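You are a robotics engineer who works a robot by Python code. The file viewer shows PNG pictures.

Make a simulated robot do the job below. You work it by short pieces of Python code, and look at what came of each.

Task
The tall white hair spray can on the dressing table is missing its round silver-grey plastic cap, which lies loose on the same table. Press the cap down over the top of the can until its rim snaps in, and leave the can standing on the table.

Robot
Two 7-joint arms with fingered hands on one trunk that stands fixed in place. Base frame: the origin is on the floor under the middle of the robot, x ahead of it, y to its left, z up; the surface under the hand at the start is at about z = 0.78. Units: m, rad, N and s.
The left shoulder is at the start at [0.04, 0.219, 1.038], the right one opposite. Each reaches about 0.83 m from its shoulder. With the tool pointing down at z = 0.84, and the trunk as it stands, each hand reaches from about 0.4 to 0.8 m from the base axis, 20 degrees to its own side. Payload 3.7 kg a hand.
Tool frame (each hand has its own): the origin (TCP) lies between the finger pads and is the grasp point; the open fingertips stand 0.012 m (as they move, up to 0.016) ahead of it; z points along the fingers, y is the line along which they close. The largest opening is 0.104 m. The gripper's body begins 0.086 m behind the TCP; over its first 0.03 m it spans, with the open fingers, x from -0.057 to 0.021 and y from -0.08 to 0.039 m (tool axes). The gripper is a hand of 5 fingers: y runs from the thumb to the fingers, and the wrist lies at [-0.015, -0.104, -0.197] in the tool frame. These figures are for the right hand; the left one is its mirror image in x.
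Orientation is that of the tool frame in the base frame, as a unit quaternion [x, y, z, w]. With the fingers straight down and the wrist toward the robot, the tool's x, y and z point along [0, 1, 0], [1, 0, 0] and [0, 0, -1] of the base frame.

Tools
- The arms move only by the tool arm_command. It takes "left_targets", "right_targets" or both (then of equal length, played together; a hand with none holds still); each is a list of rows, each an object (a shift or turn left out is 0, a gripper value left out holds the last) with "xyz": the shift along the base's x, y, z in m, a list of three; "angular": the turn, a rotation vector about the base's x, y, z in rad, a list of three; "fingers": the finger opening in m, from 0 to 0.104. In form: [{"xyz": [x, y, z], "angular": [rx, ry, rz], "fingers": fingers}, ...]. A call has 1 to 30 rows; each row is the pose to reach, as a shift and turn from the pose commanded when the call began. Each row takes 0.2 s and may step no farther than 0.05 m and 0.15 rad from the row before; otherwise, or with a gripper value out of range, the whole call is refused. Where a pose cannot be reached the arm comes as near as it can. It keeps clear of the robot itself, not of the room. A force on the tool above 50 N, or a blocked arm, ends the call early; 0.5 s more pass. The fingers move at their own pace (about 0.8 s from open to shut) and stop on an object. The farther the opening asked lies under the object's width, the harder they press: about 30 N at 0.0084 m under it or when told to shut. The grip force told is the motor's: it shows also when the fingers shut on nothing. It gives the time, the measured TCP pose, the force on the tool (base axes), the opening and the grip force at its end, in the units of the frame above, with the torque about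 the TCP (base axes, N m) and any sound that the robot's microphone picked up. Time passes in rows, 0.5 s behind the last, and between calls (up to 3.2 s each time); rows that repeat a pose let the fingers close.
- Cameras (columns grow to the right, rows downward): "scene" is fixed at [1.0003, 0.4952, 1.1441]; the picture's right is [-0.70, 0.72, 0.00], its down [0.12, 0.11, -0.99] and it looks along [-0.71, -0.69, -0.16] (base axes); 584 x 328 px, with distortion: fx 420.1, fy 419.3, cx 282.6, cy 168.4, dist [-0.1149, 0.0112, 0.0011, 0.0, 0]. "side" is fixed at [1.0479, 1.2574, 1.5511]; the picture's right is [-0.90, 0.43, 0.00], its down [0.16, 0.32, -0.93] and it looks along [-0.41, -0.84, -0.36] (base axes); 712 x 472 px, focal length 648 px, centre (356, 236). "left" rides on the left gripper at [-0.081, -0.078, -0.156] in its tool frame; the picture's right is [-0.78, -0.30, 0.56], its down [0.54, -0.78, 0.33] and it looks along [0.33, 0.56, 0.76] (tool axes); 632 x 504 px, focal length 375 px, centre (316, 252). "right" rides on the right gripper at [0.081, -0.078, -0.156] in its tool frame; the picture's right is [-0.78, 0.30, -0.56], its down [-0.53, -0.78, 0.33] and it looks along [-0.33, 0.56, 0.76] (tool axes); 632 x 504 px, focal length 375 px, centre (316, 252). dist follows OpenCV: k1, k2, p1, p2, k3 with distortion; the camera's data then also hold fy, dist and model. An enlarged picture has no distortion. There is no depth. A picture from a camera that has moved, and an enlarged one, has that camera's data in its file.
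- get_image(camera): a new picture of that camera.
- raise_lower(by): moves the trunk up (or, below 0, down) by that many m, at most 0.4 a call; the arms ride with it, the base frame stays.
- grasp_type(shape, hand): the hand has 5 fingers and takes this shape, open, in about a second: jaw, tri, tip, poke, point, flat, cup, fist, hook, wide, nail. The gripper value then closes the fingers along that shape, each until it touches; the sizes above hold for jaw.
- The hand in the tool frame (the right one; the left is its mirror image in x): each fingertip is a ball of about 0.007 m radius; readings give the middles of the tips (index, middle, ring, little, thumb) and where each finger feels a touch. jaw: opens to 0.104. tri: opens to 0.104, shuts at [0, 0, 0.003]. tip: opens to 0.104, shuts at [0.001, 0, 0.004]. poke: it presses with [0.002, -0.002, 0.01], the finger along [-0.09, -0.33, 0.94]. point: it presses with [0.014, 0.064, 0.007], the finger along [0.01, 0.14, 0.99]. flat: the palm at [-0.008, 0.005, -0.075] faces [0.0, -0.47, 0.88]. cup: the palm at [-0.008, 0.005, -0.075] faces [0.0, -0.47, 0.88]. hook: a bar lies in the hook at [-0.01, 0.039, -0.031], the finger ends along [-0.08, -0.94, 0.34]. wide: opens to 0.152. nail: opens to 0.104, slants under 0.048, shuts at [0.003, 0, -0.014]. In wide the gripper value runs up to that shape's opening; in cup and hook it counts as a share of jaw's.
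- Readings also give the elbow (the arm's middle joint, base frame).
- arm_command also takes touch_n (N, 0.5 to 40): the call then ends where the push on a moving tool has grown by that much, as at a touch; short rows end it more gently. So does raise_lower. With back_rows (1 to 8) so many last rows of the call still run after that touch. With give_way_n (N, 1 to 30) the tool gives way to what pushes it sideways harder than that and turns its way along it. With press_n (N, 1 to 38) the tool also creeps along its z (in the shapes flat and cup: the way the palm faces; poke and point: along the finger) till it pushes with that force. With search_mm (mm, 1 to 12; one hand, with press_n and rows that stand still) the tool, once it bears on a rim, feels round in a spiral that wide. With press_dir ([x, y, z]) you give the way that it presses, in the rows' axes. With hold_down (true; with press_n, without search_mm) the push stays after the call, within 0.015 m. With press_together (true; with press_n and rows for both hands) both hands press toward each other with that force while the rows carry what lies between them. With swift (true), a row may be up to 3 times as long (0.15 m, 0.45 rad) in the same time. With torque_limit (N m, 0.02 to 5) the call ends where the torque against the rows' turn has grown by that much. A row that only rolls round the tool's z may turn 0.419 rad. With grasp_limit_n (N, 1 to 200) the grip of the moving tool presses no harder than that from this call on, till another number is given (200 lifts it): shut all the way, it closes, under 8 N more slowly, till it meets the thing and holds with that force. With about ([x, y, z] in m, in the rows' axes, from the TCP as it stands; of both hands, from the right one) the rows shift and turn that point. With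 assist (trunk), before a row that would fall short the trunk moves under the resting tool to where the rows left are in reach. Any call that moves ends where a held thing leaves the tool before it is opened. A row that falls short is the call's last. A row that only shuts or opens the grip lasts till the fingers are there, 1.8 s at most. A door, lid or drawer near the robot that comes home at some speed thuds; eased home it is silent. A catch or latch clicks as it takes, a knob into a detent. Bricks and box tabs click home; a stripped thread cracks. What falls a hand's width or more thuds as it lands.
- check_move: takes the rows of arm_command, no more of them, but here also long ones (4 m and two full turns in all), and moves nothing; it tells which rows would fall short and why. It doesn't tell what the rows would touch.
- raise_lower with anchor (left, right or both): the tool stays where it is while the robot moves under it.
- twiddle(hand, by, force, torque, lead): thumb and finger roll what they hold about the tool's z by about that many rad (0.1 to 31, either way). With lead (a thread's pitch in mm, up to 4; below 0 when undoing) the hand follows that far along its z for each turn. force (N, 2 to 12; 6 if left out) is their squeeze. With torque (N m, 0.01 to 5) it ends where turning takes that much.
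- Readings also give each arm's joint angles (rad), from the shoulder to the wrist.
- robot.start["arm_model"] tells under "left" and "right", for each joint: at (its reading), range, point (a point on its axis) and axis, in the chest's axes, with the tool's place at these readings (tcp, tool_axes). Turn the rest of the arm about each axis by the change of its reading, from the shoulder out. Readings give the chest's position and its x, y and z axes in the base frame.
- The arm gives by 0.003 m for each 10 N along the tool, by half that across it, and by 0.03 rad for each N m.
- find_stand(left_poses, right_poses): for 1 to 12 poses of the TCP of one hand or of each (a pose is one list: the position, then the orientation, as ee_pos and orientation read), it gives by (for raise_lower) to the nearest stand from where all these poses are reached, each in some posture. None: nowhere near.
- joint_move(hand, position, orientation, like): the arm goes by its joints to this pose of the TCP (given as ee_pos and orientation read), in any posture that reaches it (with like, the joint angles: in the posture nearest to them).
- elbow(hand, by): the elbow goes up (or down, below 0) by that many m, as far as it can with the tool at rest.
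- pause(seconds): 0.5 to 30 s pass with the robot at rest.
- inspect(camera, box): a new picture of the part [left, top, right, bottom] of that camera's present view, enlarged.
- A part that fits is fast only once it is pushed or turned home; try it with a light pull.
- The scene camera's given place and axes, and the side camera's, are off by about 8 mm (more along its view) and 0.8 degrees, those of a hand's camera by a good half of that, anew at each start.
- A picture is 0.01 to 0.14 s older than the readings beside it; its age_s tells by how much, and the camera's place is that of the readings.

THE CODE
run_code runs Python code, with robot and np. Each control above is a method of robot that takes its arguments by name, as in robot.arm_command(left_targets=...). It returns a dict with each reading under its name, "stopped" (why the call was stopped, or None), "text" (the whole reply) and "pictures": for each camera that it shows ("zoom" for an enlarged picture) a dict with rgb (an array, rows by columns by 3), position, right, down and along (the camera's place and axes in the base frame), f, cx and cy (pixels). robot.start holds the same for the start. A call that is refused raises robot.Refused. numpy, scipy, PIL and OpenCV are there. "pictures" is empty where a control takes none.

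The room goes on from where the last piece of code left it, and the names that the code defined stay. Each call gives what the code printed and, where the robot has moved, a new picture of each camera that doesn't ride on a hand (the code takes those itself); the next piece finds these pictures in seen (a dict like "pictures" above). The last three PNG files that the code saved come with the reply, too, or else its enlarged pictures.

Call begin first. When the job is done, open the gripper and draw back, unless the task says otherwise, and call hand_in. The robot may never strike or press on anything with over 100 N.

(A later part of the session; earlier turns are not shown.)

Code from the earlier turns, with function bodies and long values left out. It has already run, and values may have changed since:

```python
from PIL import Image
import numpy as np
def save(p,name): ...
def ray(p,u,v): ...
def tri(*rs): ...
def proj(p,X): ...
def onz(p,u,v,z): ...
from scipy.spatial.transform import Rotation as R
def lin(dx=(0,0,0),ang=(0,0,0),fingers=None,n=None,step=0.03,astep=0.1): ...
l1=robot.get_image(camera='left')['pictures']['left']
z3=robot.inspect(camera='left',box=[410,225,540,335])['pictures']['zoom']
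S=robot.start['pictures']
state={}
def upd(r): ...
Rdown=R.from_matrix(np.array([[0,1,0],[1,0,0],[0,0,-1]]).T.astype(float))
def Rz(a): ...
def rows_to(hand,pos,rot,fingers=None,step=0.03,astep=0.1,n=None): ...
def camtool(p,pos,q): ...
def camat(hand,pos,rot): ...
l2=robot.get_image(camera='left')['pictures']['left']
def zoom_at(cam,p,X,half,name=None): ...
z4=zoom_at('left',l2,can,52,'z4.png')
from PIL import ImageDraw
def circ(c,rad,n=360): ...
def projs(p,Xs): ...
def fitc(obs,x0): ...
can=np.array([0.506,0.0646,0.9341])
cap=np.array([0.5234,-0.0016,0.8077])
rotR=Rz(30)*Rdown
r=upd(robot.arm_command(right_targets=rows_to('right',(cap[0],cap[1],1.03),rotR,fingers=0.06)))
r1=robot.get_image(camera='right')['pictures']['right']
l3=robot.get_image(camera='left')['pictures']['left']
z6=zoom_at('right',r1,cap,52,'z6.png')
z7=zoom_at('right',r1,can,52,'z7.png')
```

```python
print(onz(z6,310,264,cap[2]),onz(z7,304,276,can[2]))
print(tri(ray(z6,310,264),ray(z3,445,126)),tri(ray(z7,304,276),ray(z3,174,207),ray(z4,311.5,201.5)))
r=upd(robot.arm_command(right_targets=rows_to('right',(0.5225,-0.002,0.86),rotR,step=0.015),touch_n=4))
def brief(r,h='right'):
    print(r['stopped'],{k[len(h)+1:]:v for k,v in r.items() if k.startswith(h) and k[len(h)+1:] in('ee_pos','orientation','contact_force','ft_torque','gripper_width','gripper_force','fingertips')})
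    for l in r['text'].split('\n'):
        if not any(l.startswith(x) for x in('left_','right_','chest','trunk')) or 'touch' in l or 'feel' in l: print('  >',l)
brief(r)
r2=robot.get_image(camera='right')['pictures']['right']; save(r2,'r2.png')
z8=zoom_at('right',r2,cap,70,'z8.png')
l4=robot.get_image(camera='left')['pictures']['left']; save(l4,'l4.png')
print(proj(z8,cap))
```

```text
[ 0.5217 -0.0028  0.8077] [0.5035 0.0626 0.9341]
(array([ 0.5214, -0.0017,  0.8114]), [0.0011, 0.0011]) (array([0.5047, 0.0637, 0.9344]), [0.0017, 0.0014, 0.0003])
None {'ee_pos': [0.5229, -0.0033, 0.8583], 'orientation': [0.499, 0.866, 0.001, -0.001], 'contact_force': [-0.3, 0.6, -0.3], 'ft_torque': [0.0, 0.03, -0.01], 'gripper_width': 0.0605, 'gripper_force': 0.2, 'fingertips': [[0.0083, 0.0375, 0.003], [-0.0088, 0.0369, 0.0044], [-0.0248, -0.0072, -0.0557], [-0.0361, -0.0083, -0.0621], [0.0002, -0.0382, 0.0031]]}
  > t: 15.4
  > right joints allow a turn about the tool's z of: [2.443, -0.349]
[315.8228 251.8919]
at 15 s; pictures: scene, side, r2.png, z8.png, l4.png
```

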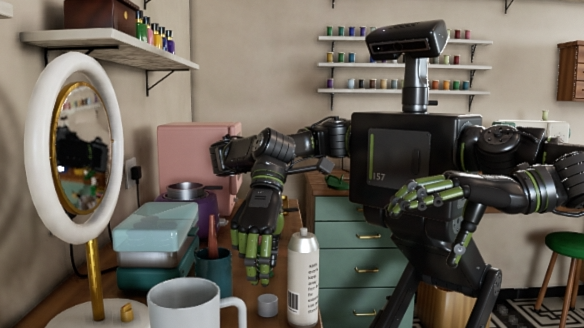

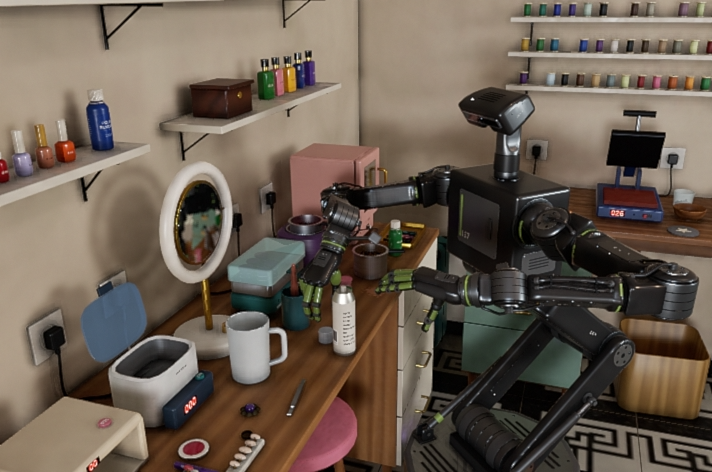

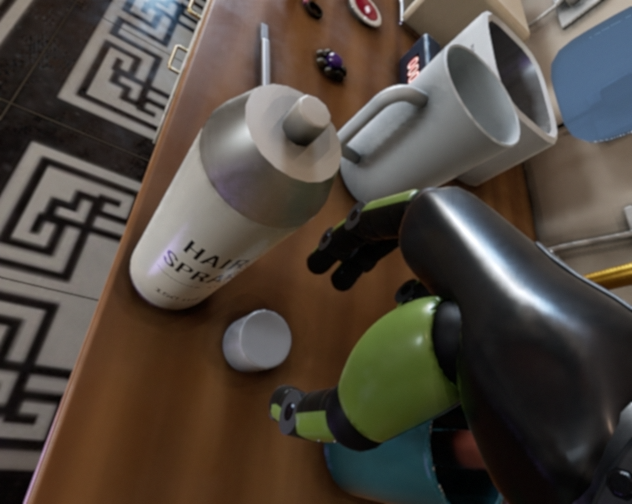

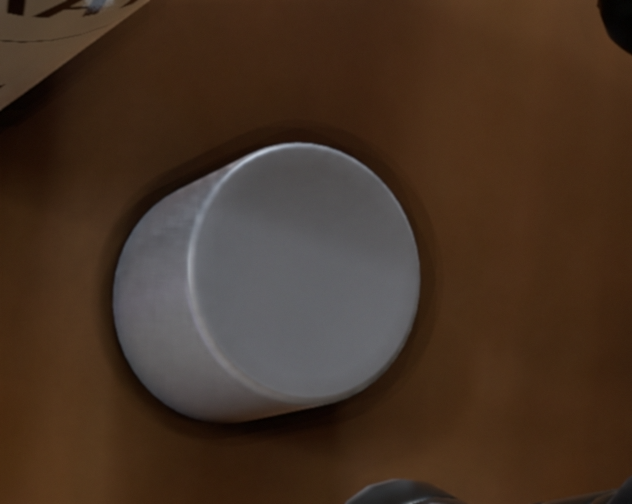

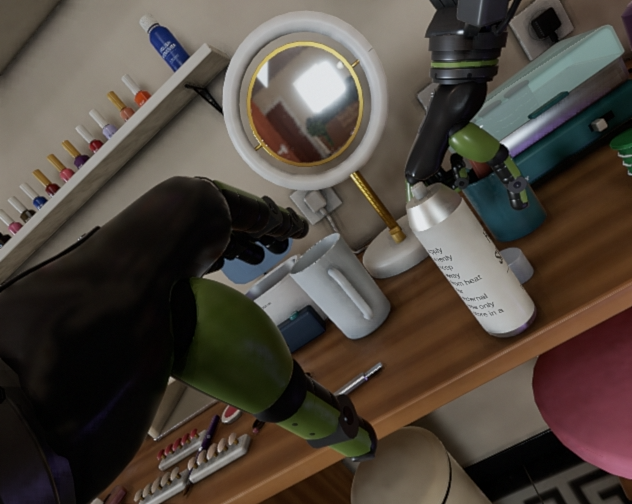

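```python
def tipsW(h='right'):
    return np.array(state[h+'_ee_pos'])+R.from_quat(state[h+'_orientation']).apply(np.array(state[h+'_fingertips']))
print(tri(ray(z6,310,264),ray(z8,304,272)), onz(z8,304,272,cap[2]))
print(tri(ray(z7,304,276),ray(r2,293,133)))
z9=robot.inspect(camera='right',box=[210,220,450,440])['pictures']['zoom']
def over(p,circles=(),balls=(),name='o.png',scale=1):
    im=Image.fromarray(np.asarray(p['rgb']).astype(np.uint8))
    if scale!=1: im=im.resize((im.width*scale,im.height*scale),Image.BICUBIC)
    d=ImageDraw.Draw(im)
    for c,rad in circles:
        for u,v in projs(p,circ(c,rad,90))*scale: d.point((u,v),fill=(255,0,0)); d.point((u+1,v),fill=(255,0,0))
    for c,rad in balls:
        u,v=proj(p,c)*scale; rr=scale*p['f']*rad/((np.array(c)-p['position'])@p['along'])
        d.ellipse([u-rr,v-rr,u+rr,v+rr],outline=(255,255,0))
    im.save(name)
T=tipsW()
over(z9,[(cap,0.0175)],[(T[i],0.007) for i in(0,1,4)],'o1.png',2)
```

```text
(array([ 0.5231, -0.0034,  0.8025]), [0.0001, 0.0001]) [ 0.5204 -0.0028  0.8077]
(array([0.5049, 0.0633, 0.9298]), [0.0002, 0.0002])
at 15 s; pictures: o1.png
```

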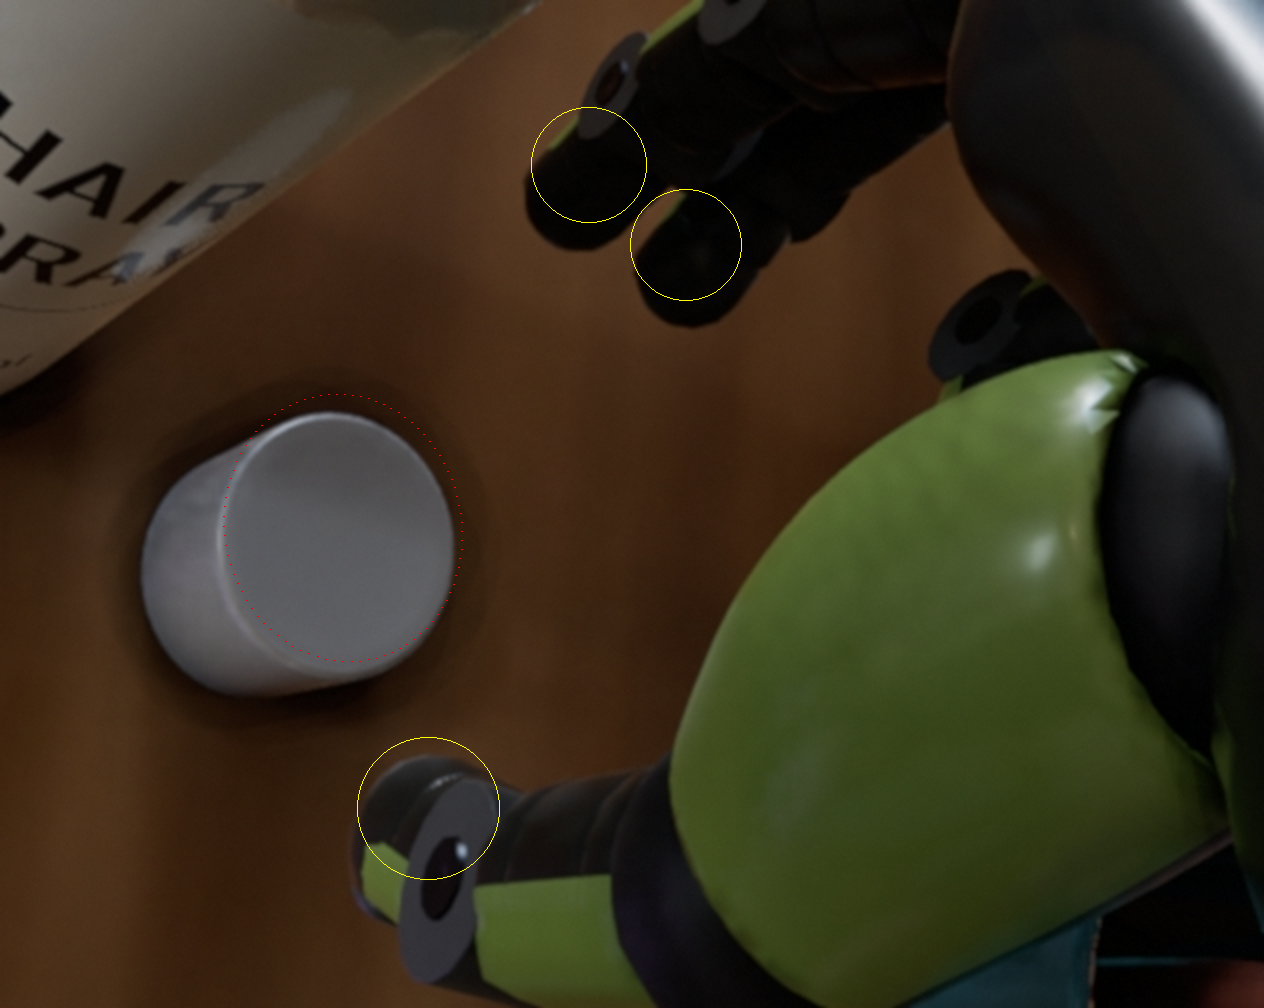

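```python
r=upd(robot.arm_command(right_targets=rows_to('right',(0.524,-0.001,0.801),rotR,fingers=0.052,step=0.01),touch_n=3))
brief(r)
r3=robot.get_image(camera='right')['pictures']['right']
z10=robot.inspect(camera='right',box=[230,230,420,420])['pictures']['zoom']; save(z10,'z10.png')
sc=robot.get_image(camera='scene')['pictures']['scene']
z11=robot.inspect(camera='scene',box=[220,268,318,323])['pictures']['zoom']; save(z11,'z11.png')
z12=robot.inspect(camera='side',box=[270,295,389,374])['pictures']['zoom']; save(z12,'z12.png')
```

```text
None {'ee_pos': [0.5238, -0.0009, 0.8011], 'orientation': [0.5, 0.866, 0.0, 0.002], 'contact_force': [-0.2, -0.4, -0.1], 'ft_torque': [-0.02, 0.0, -0.02], 'gripper_width': 0.0508, 'gripper_force': 0.1, 'fingertips': [[0.0087, 0.0332, 0.0045], [-0.0092, 0.0326, 0.0042], [-0.0248, -0.0072, -0.0557], [-0.0371, -0.0077, -0.0617], [-0.0001, -0.0339, 0.0024]]}
  > t: 18.1
  > right joints allow a turn about the tool's z of: [2.443, -0.349]
at 18 s; pictures: scene, side, z10.png, z11.png, z12.png
```

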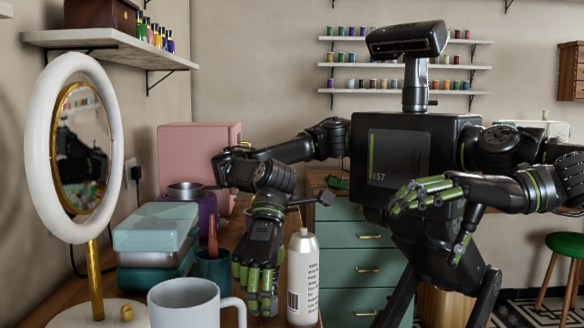

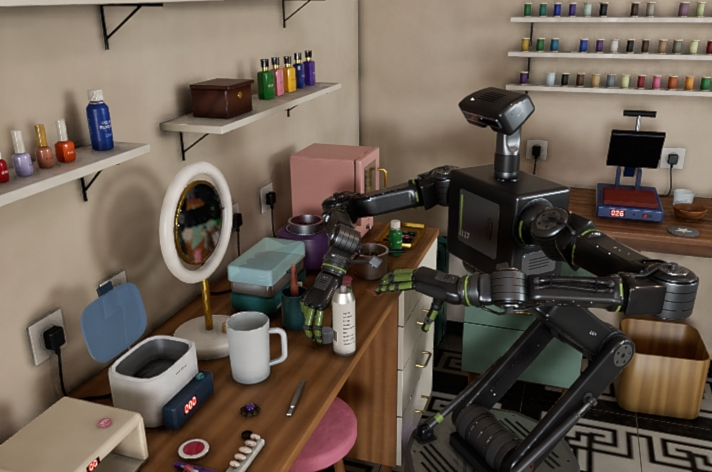

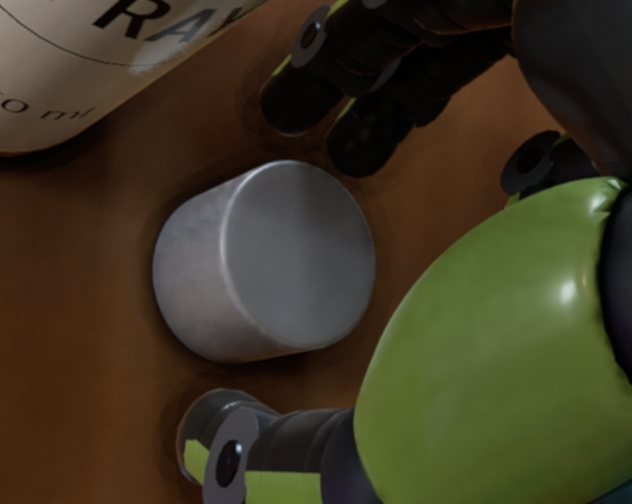

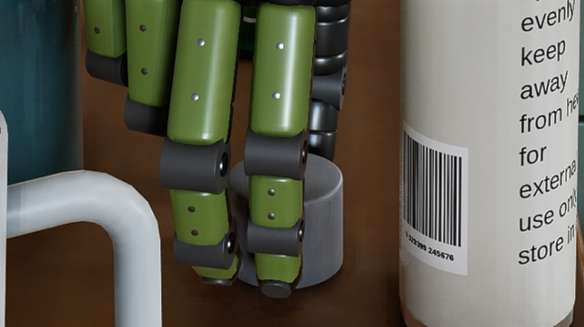

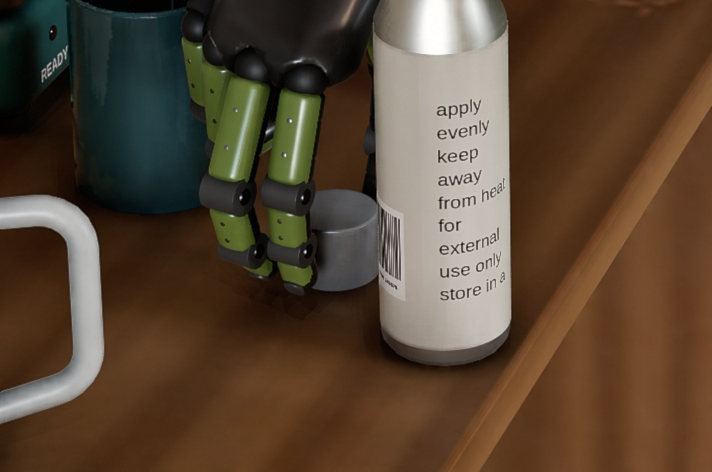

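```python
def totool(X,h='right'):
    return R.from_quat(state[h+'_orientation']).inv().apply(np.array(X)-np.array(state[h+'_ee_pos']))
def corr(p,d=-0.003):
    q=dict(p);q['position']=p['position']+d*p['down'];return q
X,e=tri(ray(corr(z6),310,264),ray(corr(z8),304,272),ray(corr(z10),298,256));print(X,e,totool(X))
T=tipsW()
print([proj(z11,T[i]) for i in (0,1,4)],proj(z11,X))
over(z11,[(X,0.0175),(X-[0,0,0.027],0.0175)],[(T[i],0.007) for i in(0,1,4)],'o1.png',2)
over(corr(z10),[(X,0.0175),(X-[0,0,0.027],0.0175)],[(T[i],0.007) for i in(0,1,4)],'o2.png',2)
```

```text
[ 0.5239 -0.0012  0.8043] [0.0006, 0.0003, 0.0009] [-0.0003 -0.0001 -0.0032]
[array([296.4249, 238.9601]), array([238.4162, 229.3624]), array([328.1693, 128.7671])] [298.1931 159.489 ]
at 18 s; pictures: o1.png, o2.png
```

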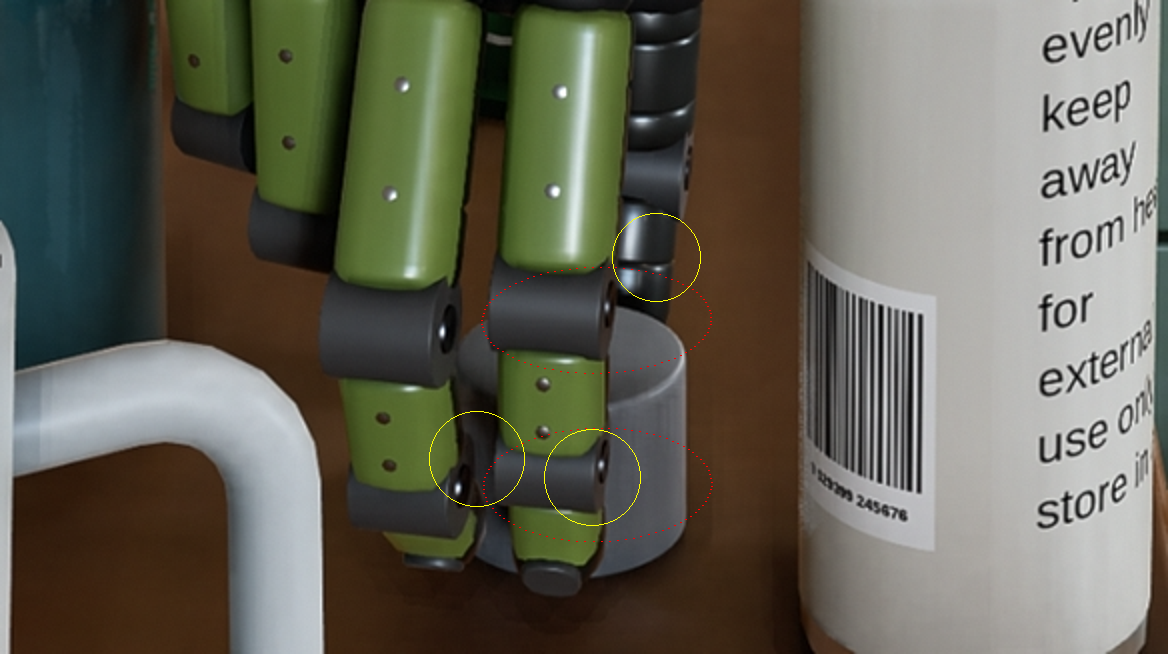

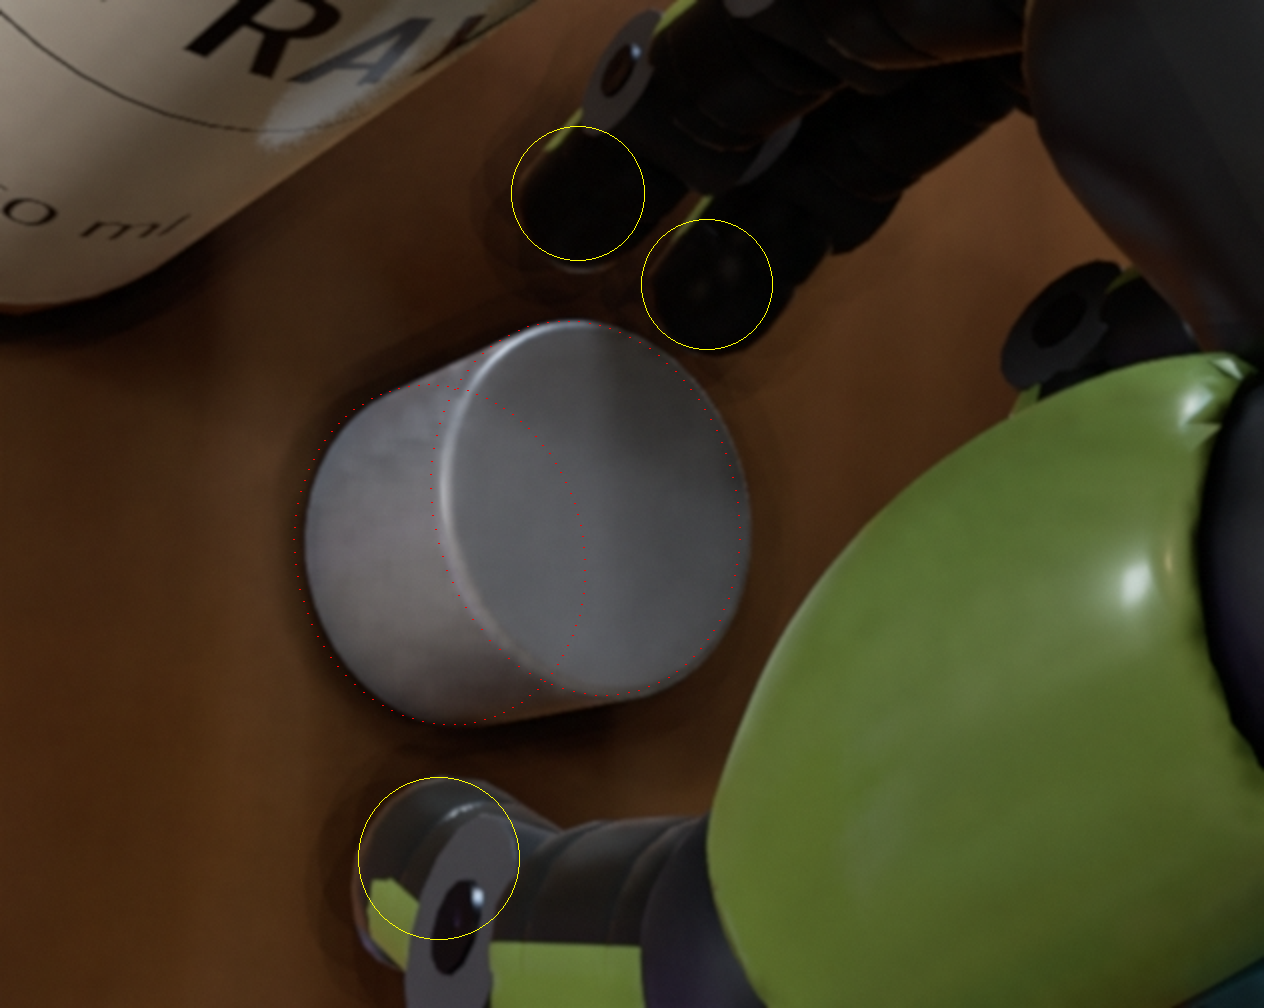

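```python
r=upd(robot.arm_command(right_targets=[{'xyz':[-0.0006,0.0011,0],'fingers':0.044}]*2))
r=upd(robot.arm_command(right_targets=[{'fingers':0.0}]*4,grasp_limit_n=7))
brief(r)
r=upd(robot.arm_command(right_targets=[{'fingers':0.0}]*3,grasp_limit_n=16))
brief(r); print(r['text'])
z13=robot.inspect(camera='right',box=[230,230,420,420])['pictures']['zoom']; save(z13,'z13.png')
z14=robot.inspect(camera='scene',box=[220,268,318,323])['pictures']['zoom']; save(z14,'z14.png')
```

```text
None {'ee_pos': [0.5247, -0.0005, 0.8011], 'orientation': [0.499, 0.867, 0.0, 0.004], 'contact_force': [0.2, 1.0, 0.9], 'ft_torque': [0.04, -0.03, -0.02], 'gripper_width': 0.0297, 'gripper_force': 6.0, 'fingertips': [[0.0093, 0.0206, 0.0034], [-0.0095, 0.0225, 0.0037], [-0.0258, -0.0066, -0.0617], [-0.0362, -0.0065, -0.0683], [-0.0001, -0.0228, 0.0029]]}
  > t: 20.7
  > right_touch: [[0.0063, 0.0155, 0.0041], [-0.0075, 0.0168, 0.0035], -, -, [-0.001, -0.0171, 0.0027]]
  > right joints allow a turn about the tool's z of: [2.443, -0.349]
None {'ee_pos': [0.5245, -0.0005, 0.8009], 'orientation': [0.499, 0.867, -0.001, 0.003], 'contact_force': [-0.9, -0.2, 0.9], 'ft_torque': [0.0, 0.0, 0.01], 'gripper_width': 0.0277, 'gripper_force': 15.2, 'fingertips': [[0.0089, 0.0204, 0.0033], [-0.0085, 0.0208, 0.0031], [-0.0251, -0.0045, -0.065], [-0.0365, -0.0064, -0.0701], [0.0006, -0.0226, 0.0034]]}
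  > t: 21.6
  > right_touch: [[0.0057, 0.0174, 0.0038], [-0.0079, 0.0173, 0.0049], -, -, [-0.0011, -0.0164, 0.0034]]
  > right joints allow a turn about the tool's z of: [2.443, -0.349]
t: 21.6
left_ee_pos: [0.4515, 0.2419, 0.9609]
left_orientation: [0.883, 0.322, 0.116, 0.321]
left_contact_force: [0.4, 1.1, 0.3]
left_mean force: [0.02, 0.1, 0.14]
left_ft_torque: [-0.01, -0.03, 0.0]
left_gripper_width: 0.1037
left_gripper_force: 0.1
left_shape: jaw
left_fingertips: [[-0.0057, 0.0583, 0.0026], [0.0113, 0.0598, 0.0035], [0.0287, 0.0604, 0.0006], [0.0437, 0.0574, -0.0183], [-0.0002, -0.0589, 0.002]]
left_joint angles: [0.88, 1.553, -0.853, 2.079, 2.498, -0.435, -0.96]
left_elbow: [0.0645, 0.5372, 1.0411]
right_ee_pos: [0.5245, -0.0005, 0.8009]
right_orientation: [0.499, 0.867, -0.001, 0.003]
right_contact_force: [-0.9, -0.2, 0.9]
right_mean force: [0.01, 0.36, 0.49]
right_ft_torque: [0.0, 0.0, 0.01]
right_gripper_width: 0.0277
right_gripper_force: 15.2
right_shape: tri
right_fingertips: [[0.0089, 0.0204, 0.0033], [-0.0085, 0.0208, 0.0031], [-0.0251, -0.0045, -0.065], [-0.0365, -0.0064, -0.0701], [0.0006, -0.0226, 0.0034]]
right_touch: [[0.0057, 0.0174, 0.0038], [-0.0079, 0.0173, 0.0049], -, -, [-0.0011, -0.0164, 0.0034]]
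right_joint angles: [1.333, 0.438, -1.398, 1.717, -2.224, 1.192, -2.354]
right_elbow: [0.3265, -0.3318, 0.9741]
right joints allow a turn about the tool's z of: [2.443, -0.349]
trunk travel left (down, up): [-0.275, 0.196]
chest position: [0.0006, 0.0016, 1.0395]
chest axes: [[1.0, 0.0, -0.0012], [0.0, 1.0, -0.0015], [0.0012, 0.0015, 1.0]]
at 22 s; pictures: scene, side, z13.png, z14.png
```

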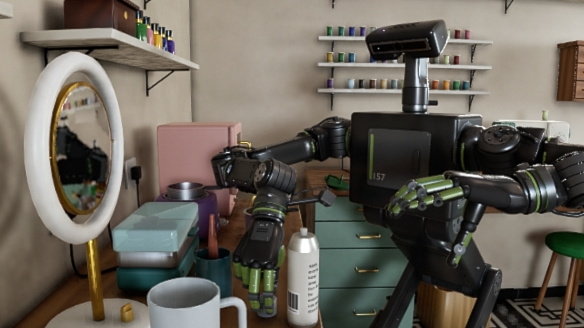

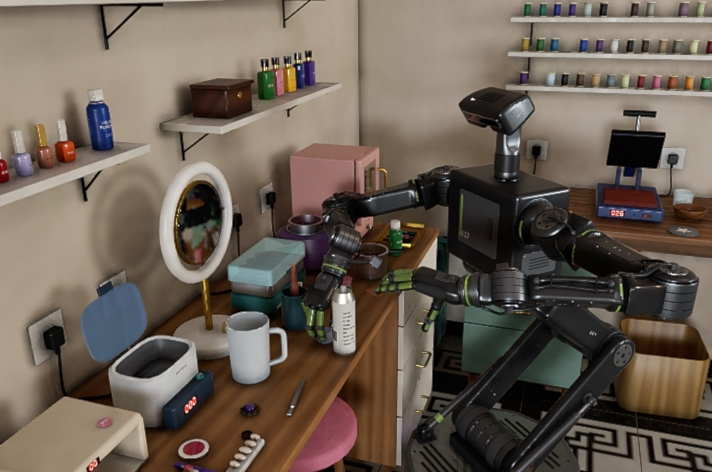

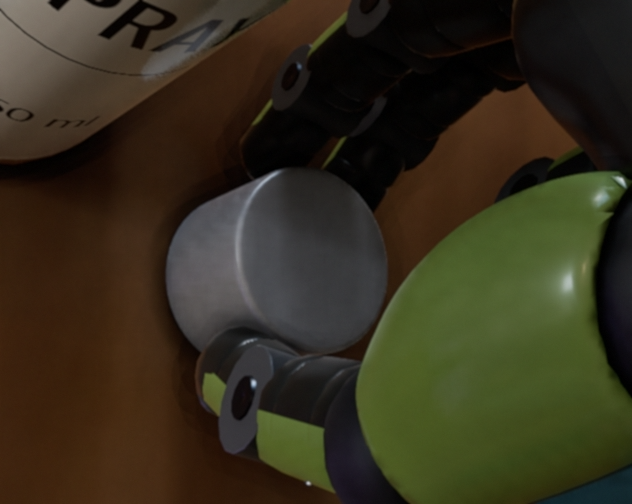

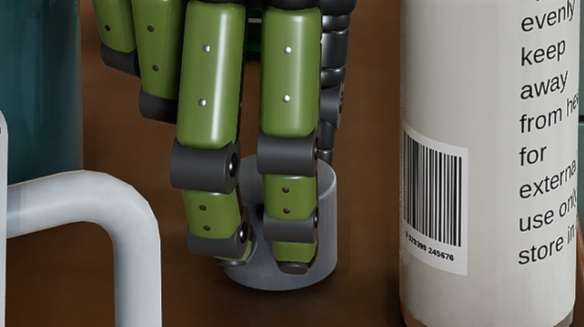

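```python
r=upd(robot.arm_command(right_targets=lin((0,0,0.02),n=3)))
brief(r)
r=upd(robot.arm_command(right_targets=lin((0,0,0.165),step=0.015)))
brief(r)
z15=robot.inspect(camera='right',box=[230,230,420,420])['pictures']['zoom']; save(z15,'z15.png')
l5=robot.get_image(camera='left')['pictures']['left']; save(l5,'l5.png')
z16=zoom_at('left',l5,np.array(state['right_ee_pos'])-[0,0,0.01],52,'z16.png')
```

```text
None {'ee_pos': [0.5242, 0.0003, 0.8206], 'orientation': [0.499, 0.867, -0.001, 0.003], 'contact_force': [0.8, -0.6, -0.3], 'ft_torque': [0.01, -0.01, 0.02], 'gripper_width': 0.0275, 'gripper_force': 15.6, 'fingertips': [[0.0089, 0.0204, 0.0033], [-0.0085, 0.0208, 0.0031], [-0.0257, -0.0037, -0.0653], [-0.0365, -0.0064, -0.0701], [0.0006, -0.0226, 0.0034]]}
  > t: 22.6
  > right_touch: [[0.0067, 0.0158, 0.0044], [-0.0074, 0.0167, 0.0043], -, -, [-0.0001, -0.017, 0.0022]]
  > right joints allow a turn about the tool's z of: [2.443, -0.349]
None {'ee_pos': [0.5243, 0.001, 0.987], 'orientation': [0.5, 0.866, -0.001, 0.003], 'contact_force': [0.1, 0.4, -0.3], 'ft_torque': [0.05, -0.04, 0.01], 'gripper_width': 0.0283, 'gripper_force': 16.3, 'fingertips': [[0.0089, 0.0197, 0.003], [-0.0081, 0.0213, 0.0037], [-0.0257, -0.0037, -0.0653], [-0.0365, -0.0064, -0.0701], [0.0009, -0.0229, 0.0028]]}
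  > t: 25.4
  > right_touch: [[0.0067, 0.0159, 0.0027], [-0.0071, 0.0158, 0.0041], -, -, [-0.0012, -0.0177, 0.0029]]
  > right joints allow a turn about the tool's z of: [2.094, -0.349]
at 25 s; pictures: scene, side, z15.png, l5.png, z16.png
```

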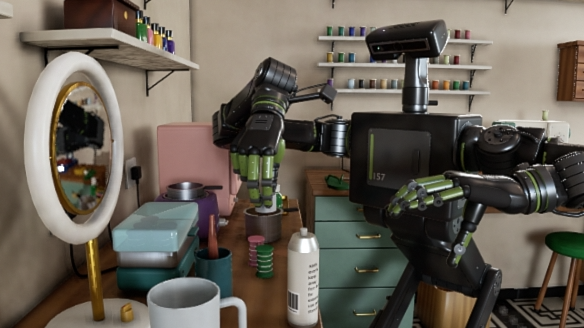

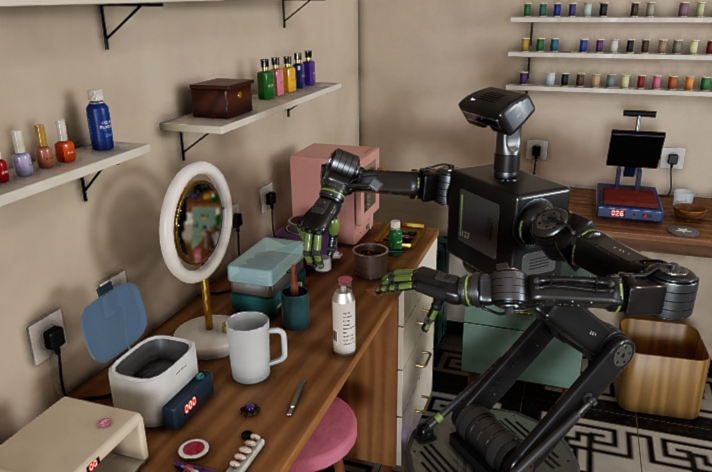

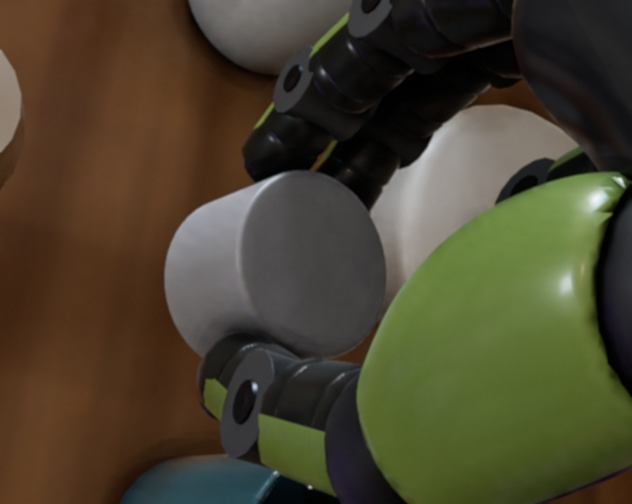

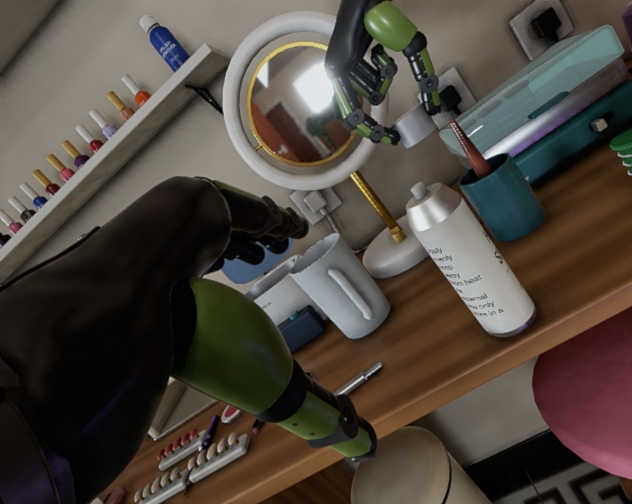

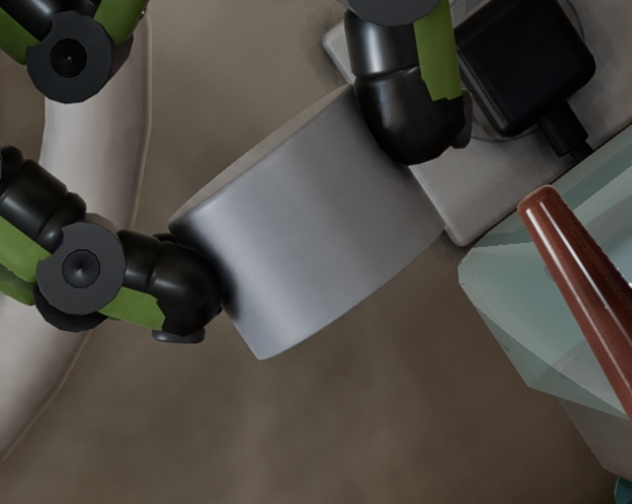

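```python
r=upd(robot.arm_command(right_targets=rows_to('right',(0.5058,0.0648,0.987),rotR,step=0.012)))
r=upd(robot.arm_command(right_targets=rows_to('right',(0.5058,0.0648,0.974),rotR,step=0.004),touch_n=2))
brief(r)
mid=np.array([0.506,0.0646,0.948])
def shots(tag,mid=mid):
    l=robot.get_image(camera='left')['pictures']['left']
    a=zoom_at('left',l,mid,58,f'L{tag}.png')
    b=robot.inspect(camera='scene',box=[254,195,352,250])['pictures']['zoom']
    Image.fromarray(b['rgb']).resize((1168,654),Image.BICUBIC).save(f'S{tag}.png')
    c=robot.inspect(camera='right',box=[210,250,390,394])['pictures']['zoom']; save(c,f'R{tag}.png')
    return a,b,c
A1=shots('a')
```

```text
None {'ee_pos': [0.5072, 0.0659, 0.9743], 'orientation': [0.499, 0.867, 0.0, -0.001], 'contact_force': [-0.6, 1.1, 0.2], 'ft_torque': [0.01, 0.01, -0.03], 'gripper_width': 0.0282, 'gripper_force': 16.2, 'fingertips': [[0.0089, 0.0197, 0.003], [-0.0081, 0.0213, 0.0037], [-0.0257, -0.0037, -0.0653], [-0.0365, -0.0064, -0.0701], [0.001, -0.0226, 0.0035]]}
  > t: 28.2
  > right_touch: [[0.0075, 0.0156, 0.0034], [-0.0066, 0.0162, 0.003], -, -, [0.0002, -0.0177, 0.0033]]
  > right joints allow a turn about the tool's z of: [1.745, -0.524]
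at 28 s; pictures: scene, side, La.png, Sa.png, Ra.png
```

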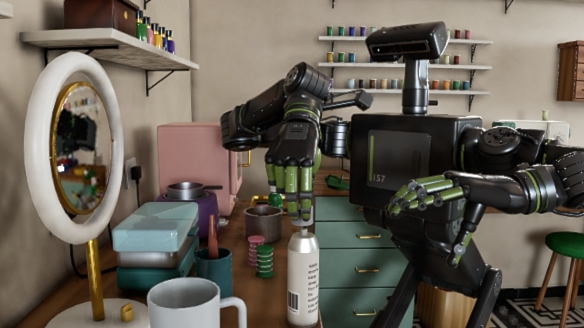

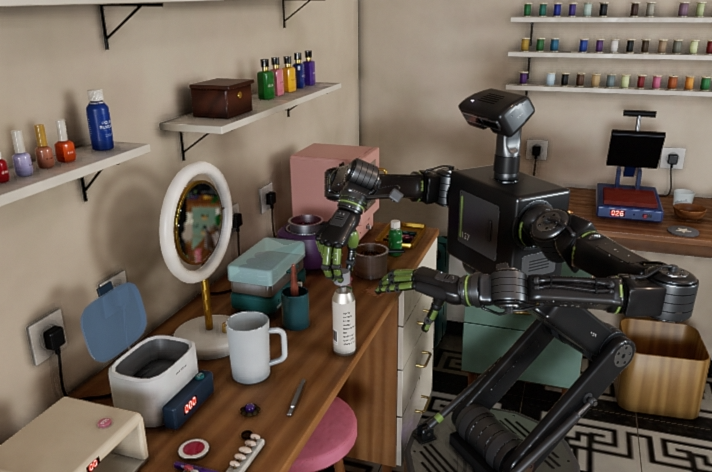

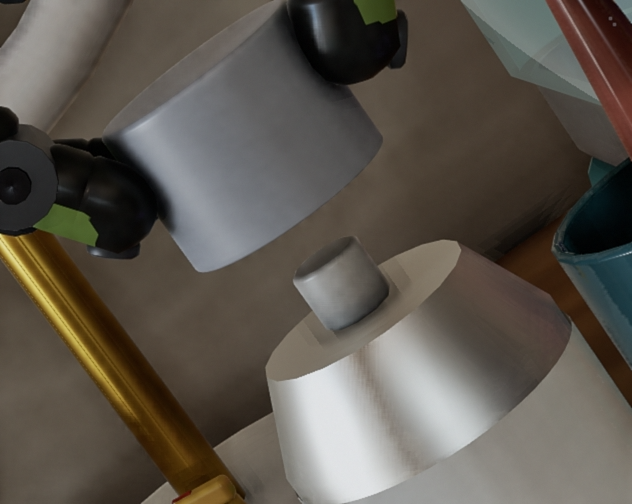

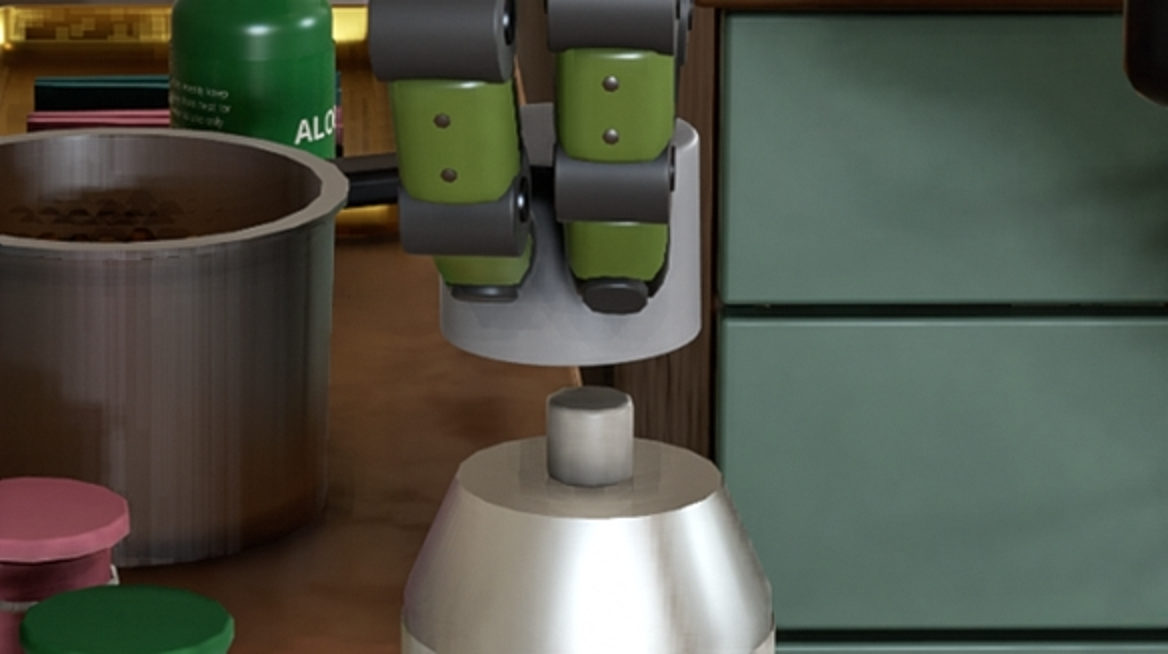

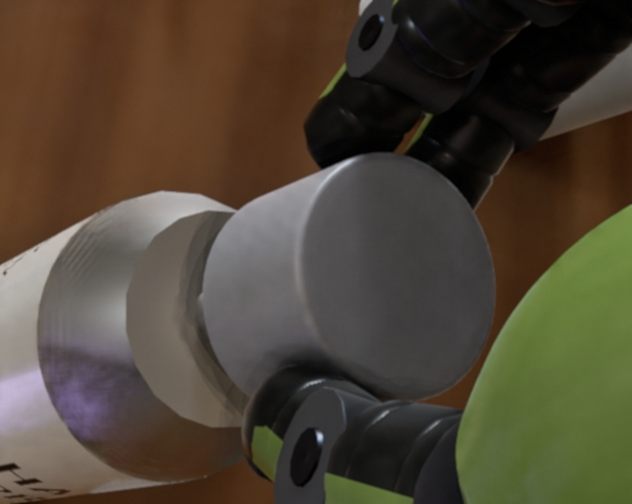

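```python
import cv2
def rect(p,c,half=0.032,zr=(-0.022,0.052),s=12000):
    d=np.array(c)-p['position'];d[2]=0;d/=np.linalg.norm(d);e=np.array([d[1],-d[0],0])
    W=int(2*half*s);H=int((zr[1]-zr[0])*s)
    a,b=np.meshgrid((np.arange(W)-W/2)/s,zr[1]-np.arange(H)/s)
    X=np.array(c)+a.reshape(-1,1)*e+b.reshape(-1,1)*np.array([0,0,1.])
    uv=projs(p,X).astype(np.float32).reshape(H,W,2)-0.5
    im=cv2.remap(np.asarray(p['rgb']).astype(np.uint8),uv[...,0],uv[...,1],cv2.INTER_CUBIC)
    return im,e
def onaxis(p,u,v):
    o,d=ray(p,u,v);t=((can-o)@d);return o+t*d
def show(ps,cs,name):
    ims=[]
    for p,c in zip(ps,cs):
        im,e=rect(p,c);im=(255*(im/255.)**0.8).astype(np.uint8);H,W=im.shape[:2]
        for x in(-0.0177,0,0.0177):
            u=int(round(W/2+x*12000));im[::6,u]=(255,0,0)
        for z in np.arange(-0.02,0.051,0.01):
            v=int(round((0.052-z)*12000));im[v,::8]=(0,255,255)
        ims.append(im);print('right dir',e)
    Image.fromarray(np.hstack(ims)).save(name)
cL=onaxis(A1[0],363,311);cS=onaxis(A1[1],590.5/2,477/2);print(cL,cS)
show(A1[:2],[cL,cS],'rect.png')
```

```text
[0.506  0.0641 0.9355] [0.5097 0.0639 0.9271]
right dir [-0.7456 -0.6664  0.    ]
right dir [-0.6602  0.7511  0.    ]
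at 28 s; pictures: rect.png
```

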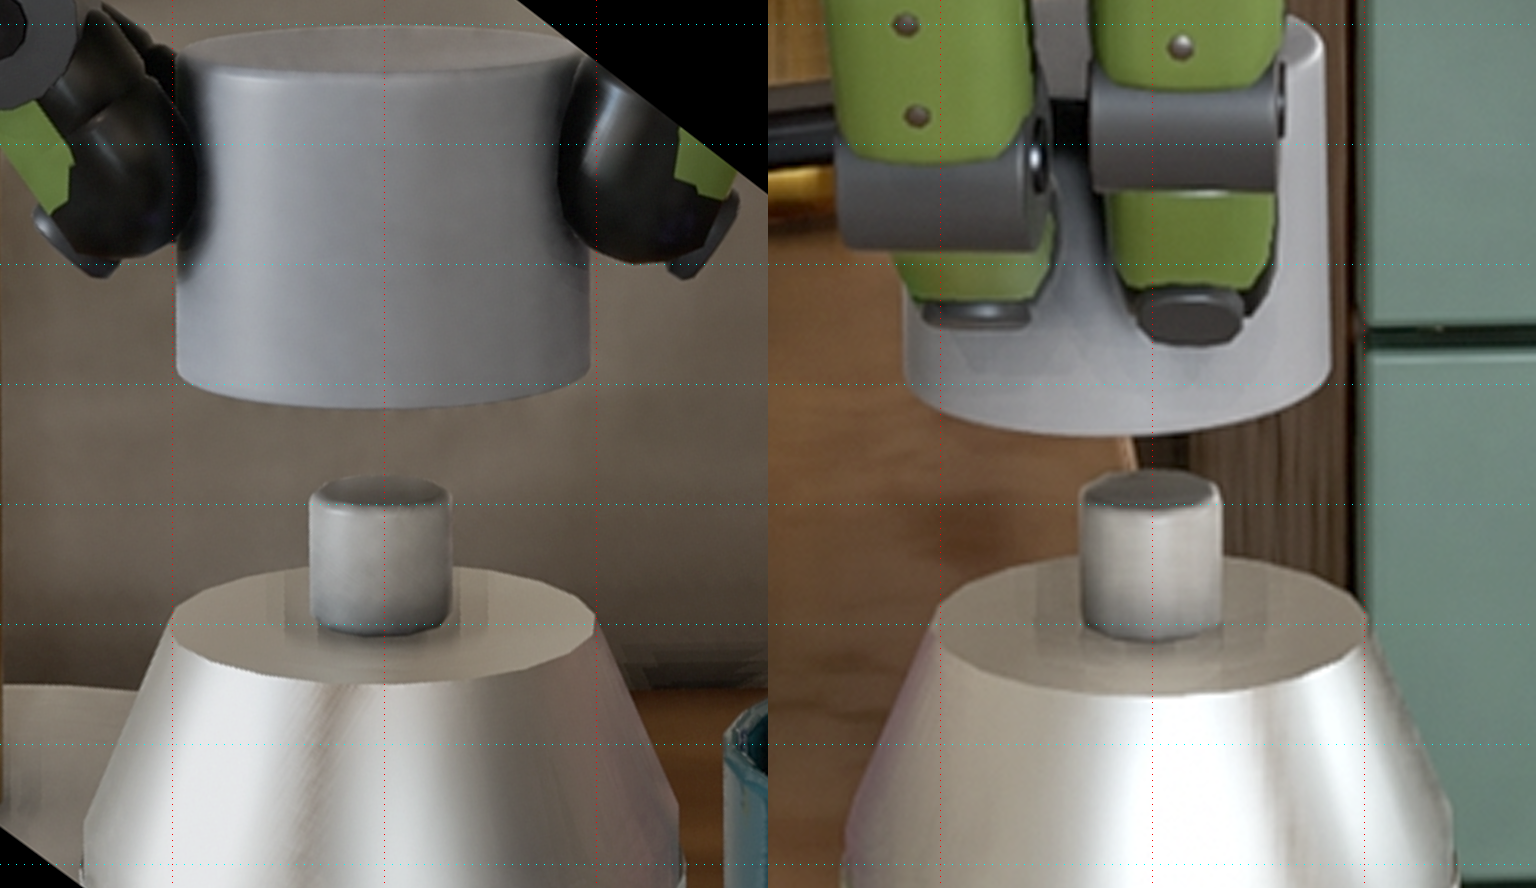

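```python
eL=np.array([-0.7456,-0.6664,0]);eS=np.array([-0.6602,0.7511,0])
r=upd(robot.arm_command(right_targets=lin(eS*0.0032,np.cross([0,0,1],eS)*0.018,n=3)))
brief(r)
r=upd(robot.arm_command(right_targets=lin((0,0,-0.014),n=7),touch_n=2))
brief(r)
def look(tag):
    A=shots(tag)
    import os
    for k in 'LSR': os.remove(f'{k}{tag}.png')
    save(A[2],'Rview.png')
    show(A[:2],[cL,cS],'rect.png');return A
A2=look('b')
```

```text
None {'ee_pos': [0.5051, 0.0666, 0.972], 'orientation': [0.498, 0.867, -0.005, 0.008], 'contact_force': [1.0, 0.0, -0.1], 'ft_torque': [0.0, 0.0, 0.0], 'gripper_width': 0.0282, 'gripper_force': 15.8, 'fingertips': [[0.0089, 0.0197, 0.003], [-0.0081, 0.0213, 0.0037], [-0.0257, -0.0037, -0.0653], [-0.0365, -0.0064, -0.0701], [0.001, -0.0226, 0.0035]]}
  > t: 29.3
  > right_touch: [[0.0071, 0.0155, 0.0025], [-0.0071, 0.0158, 0.0035], -, -, [0.0003, -0.0175, 0.003]]
  > right joints allow a turn about the tool's z of: [1.745, -0.524]
None {'ee_pos': [0.505, 0.0675, 0.958], 'orientation': [0.498, 0.867, -0.004, 0.008], 'contact_force': [-0.3, -0.2, 0.0], 'ft_torque': [-0.04, 0.01, 0.0], 'gripper_width': 0.0282, 'gripper_force': 16.1, 'fingertips': [[0.0089, 0.0197, 0.003], [-0.0081, 0.0213, 0.0037], [-0.0257, -0.0037, -0.0653], [-0.0365, -0.0064, -0.0701], [0.001, -0.0226, 0.0035]]}
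  > t: 31.0
  > right_touch: [[0.007, 0.0157, 0.0027], [-0.0069, 0.0158, 0.0032], -, -, [0.0002, -0.018, 0.0038]]
  > right joints allow a turn about the tool's z of: [1.745, -0.524]
right dir [-0.7456 -0.6664  0.    ]
right dir [-0.6602  0.7511  0.    ]
at 31 s; pictures: scene, side, Rview.png, rect.png
```

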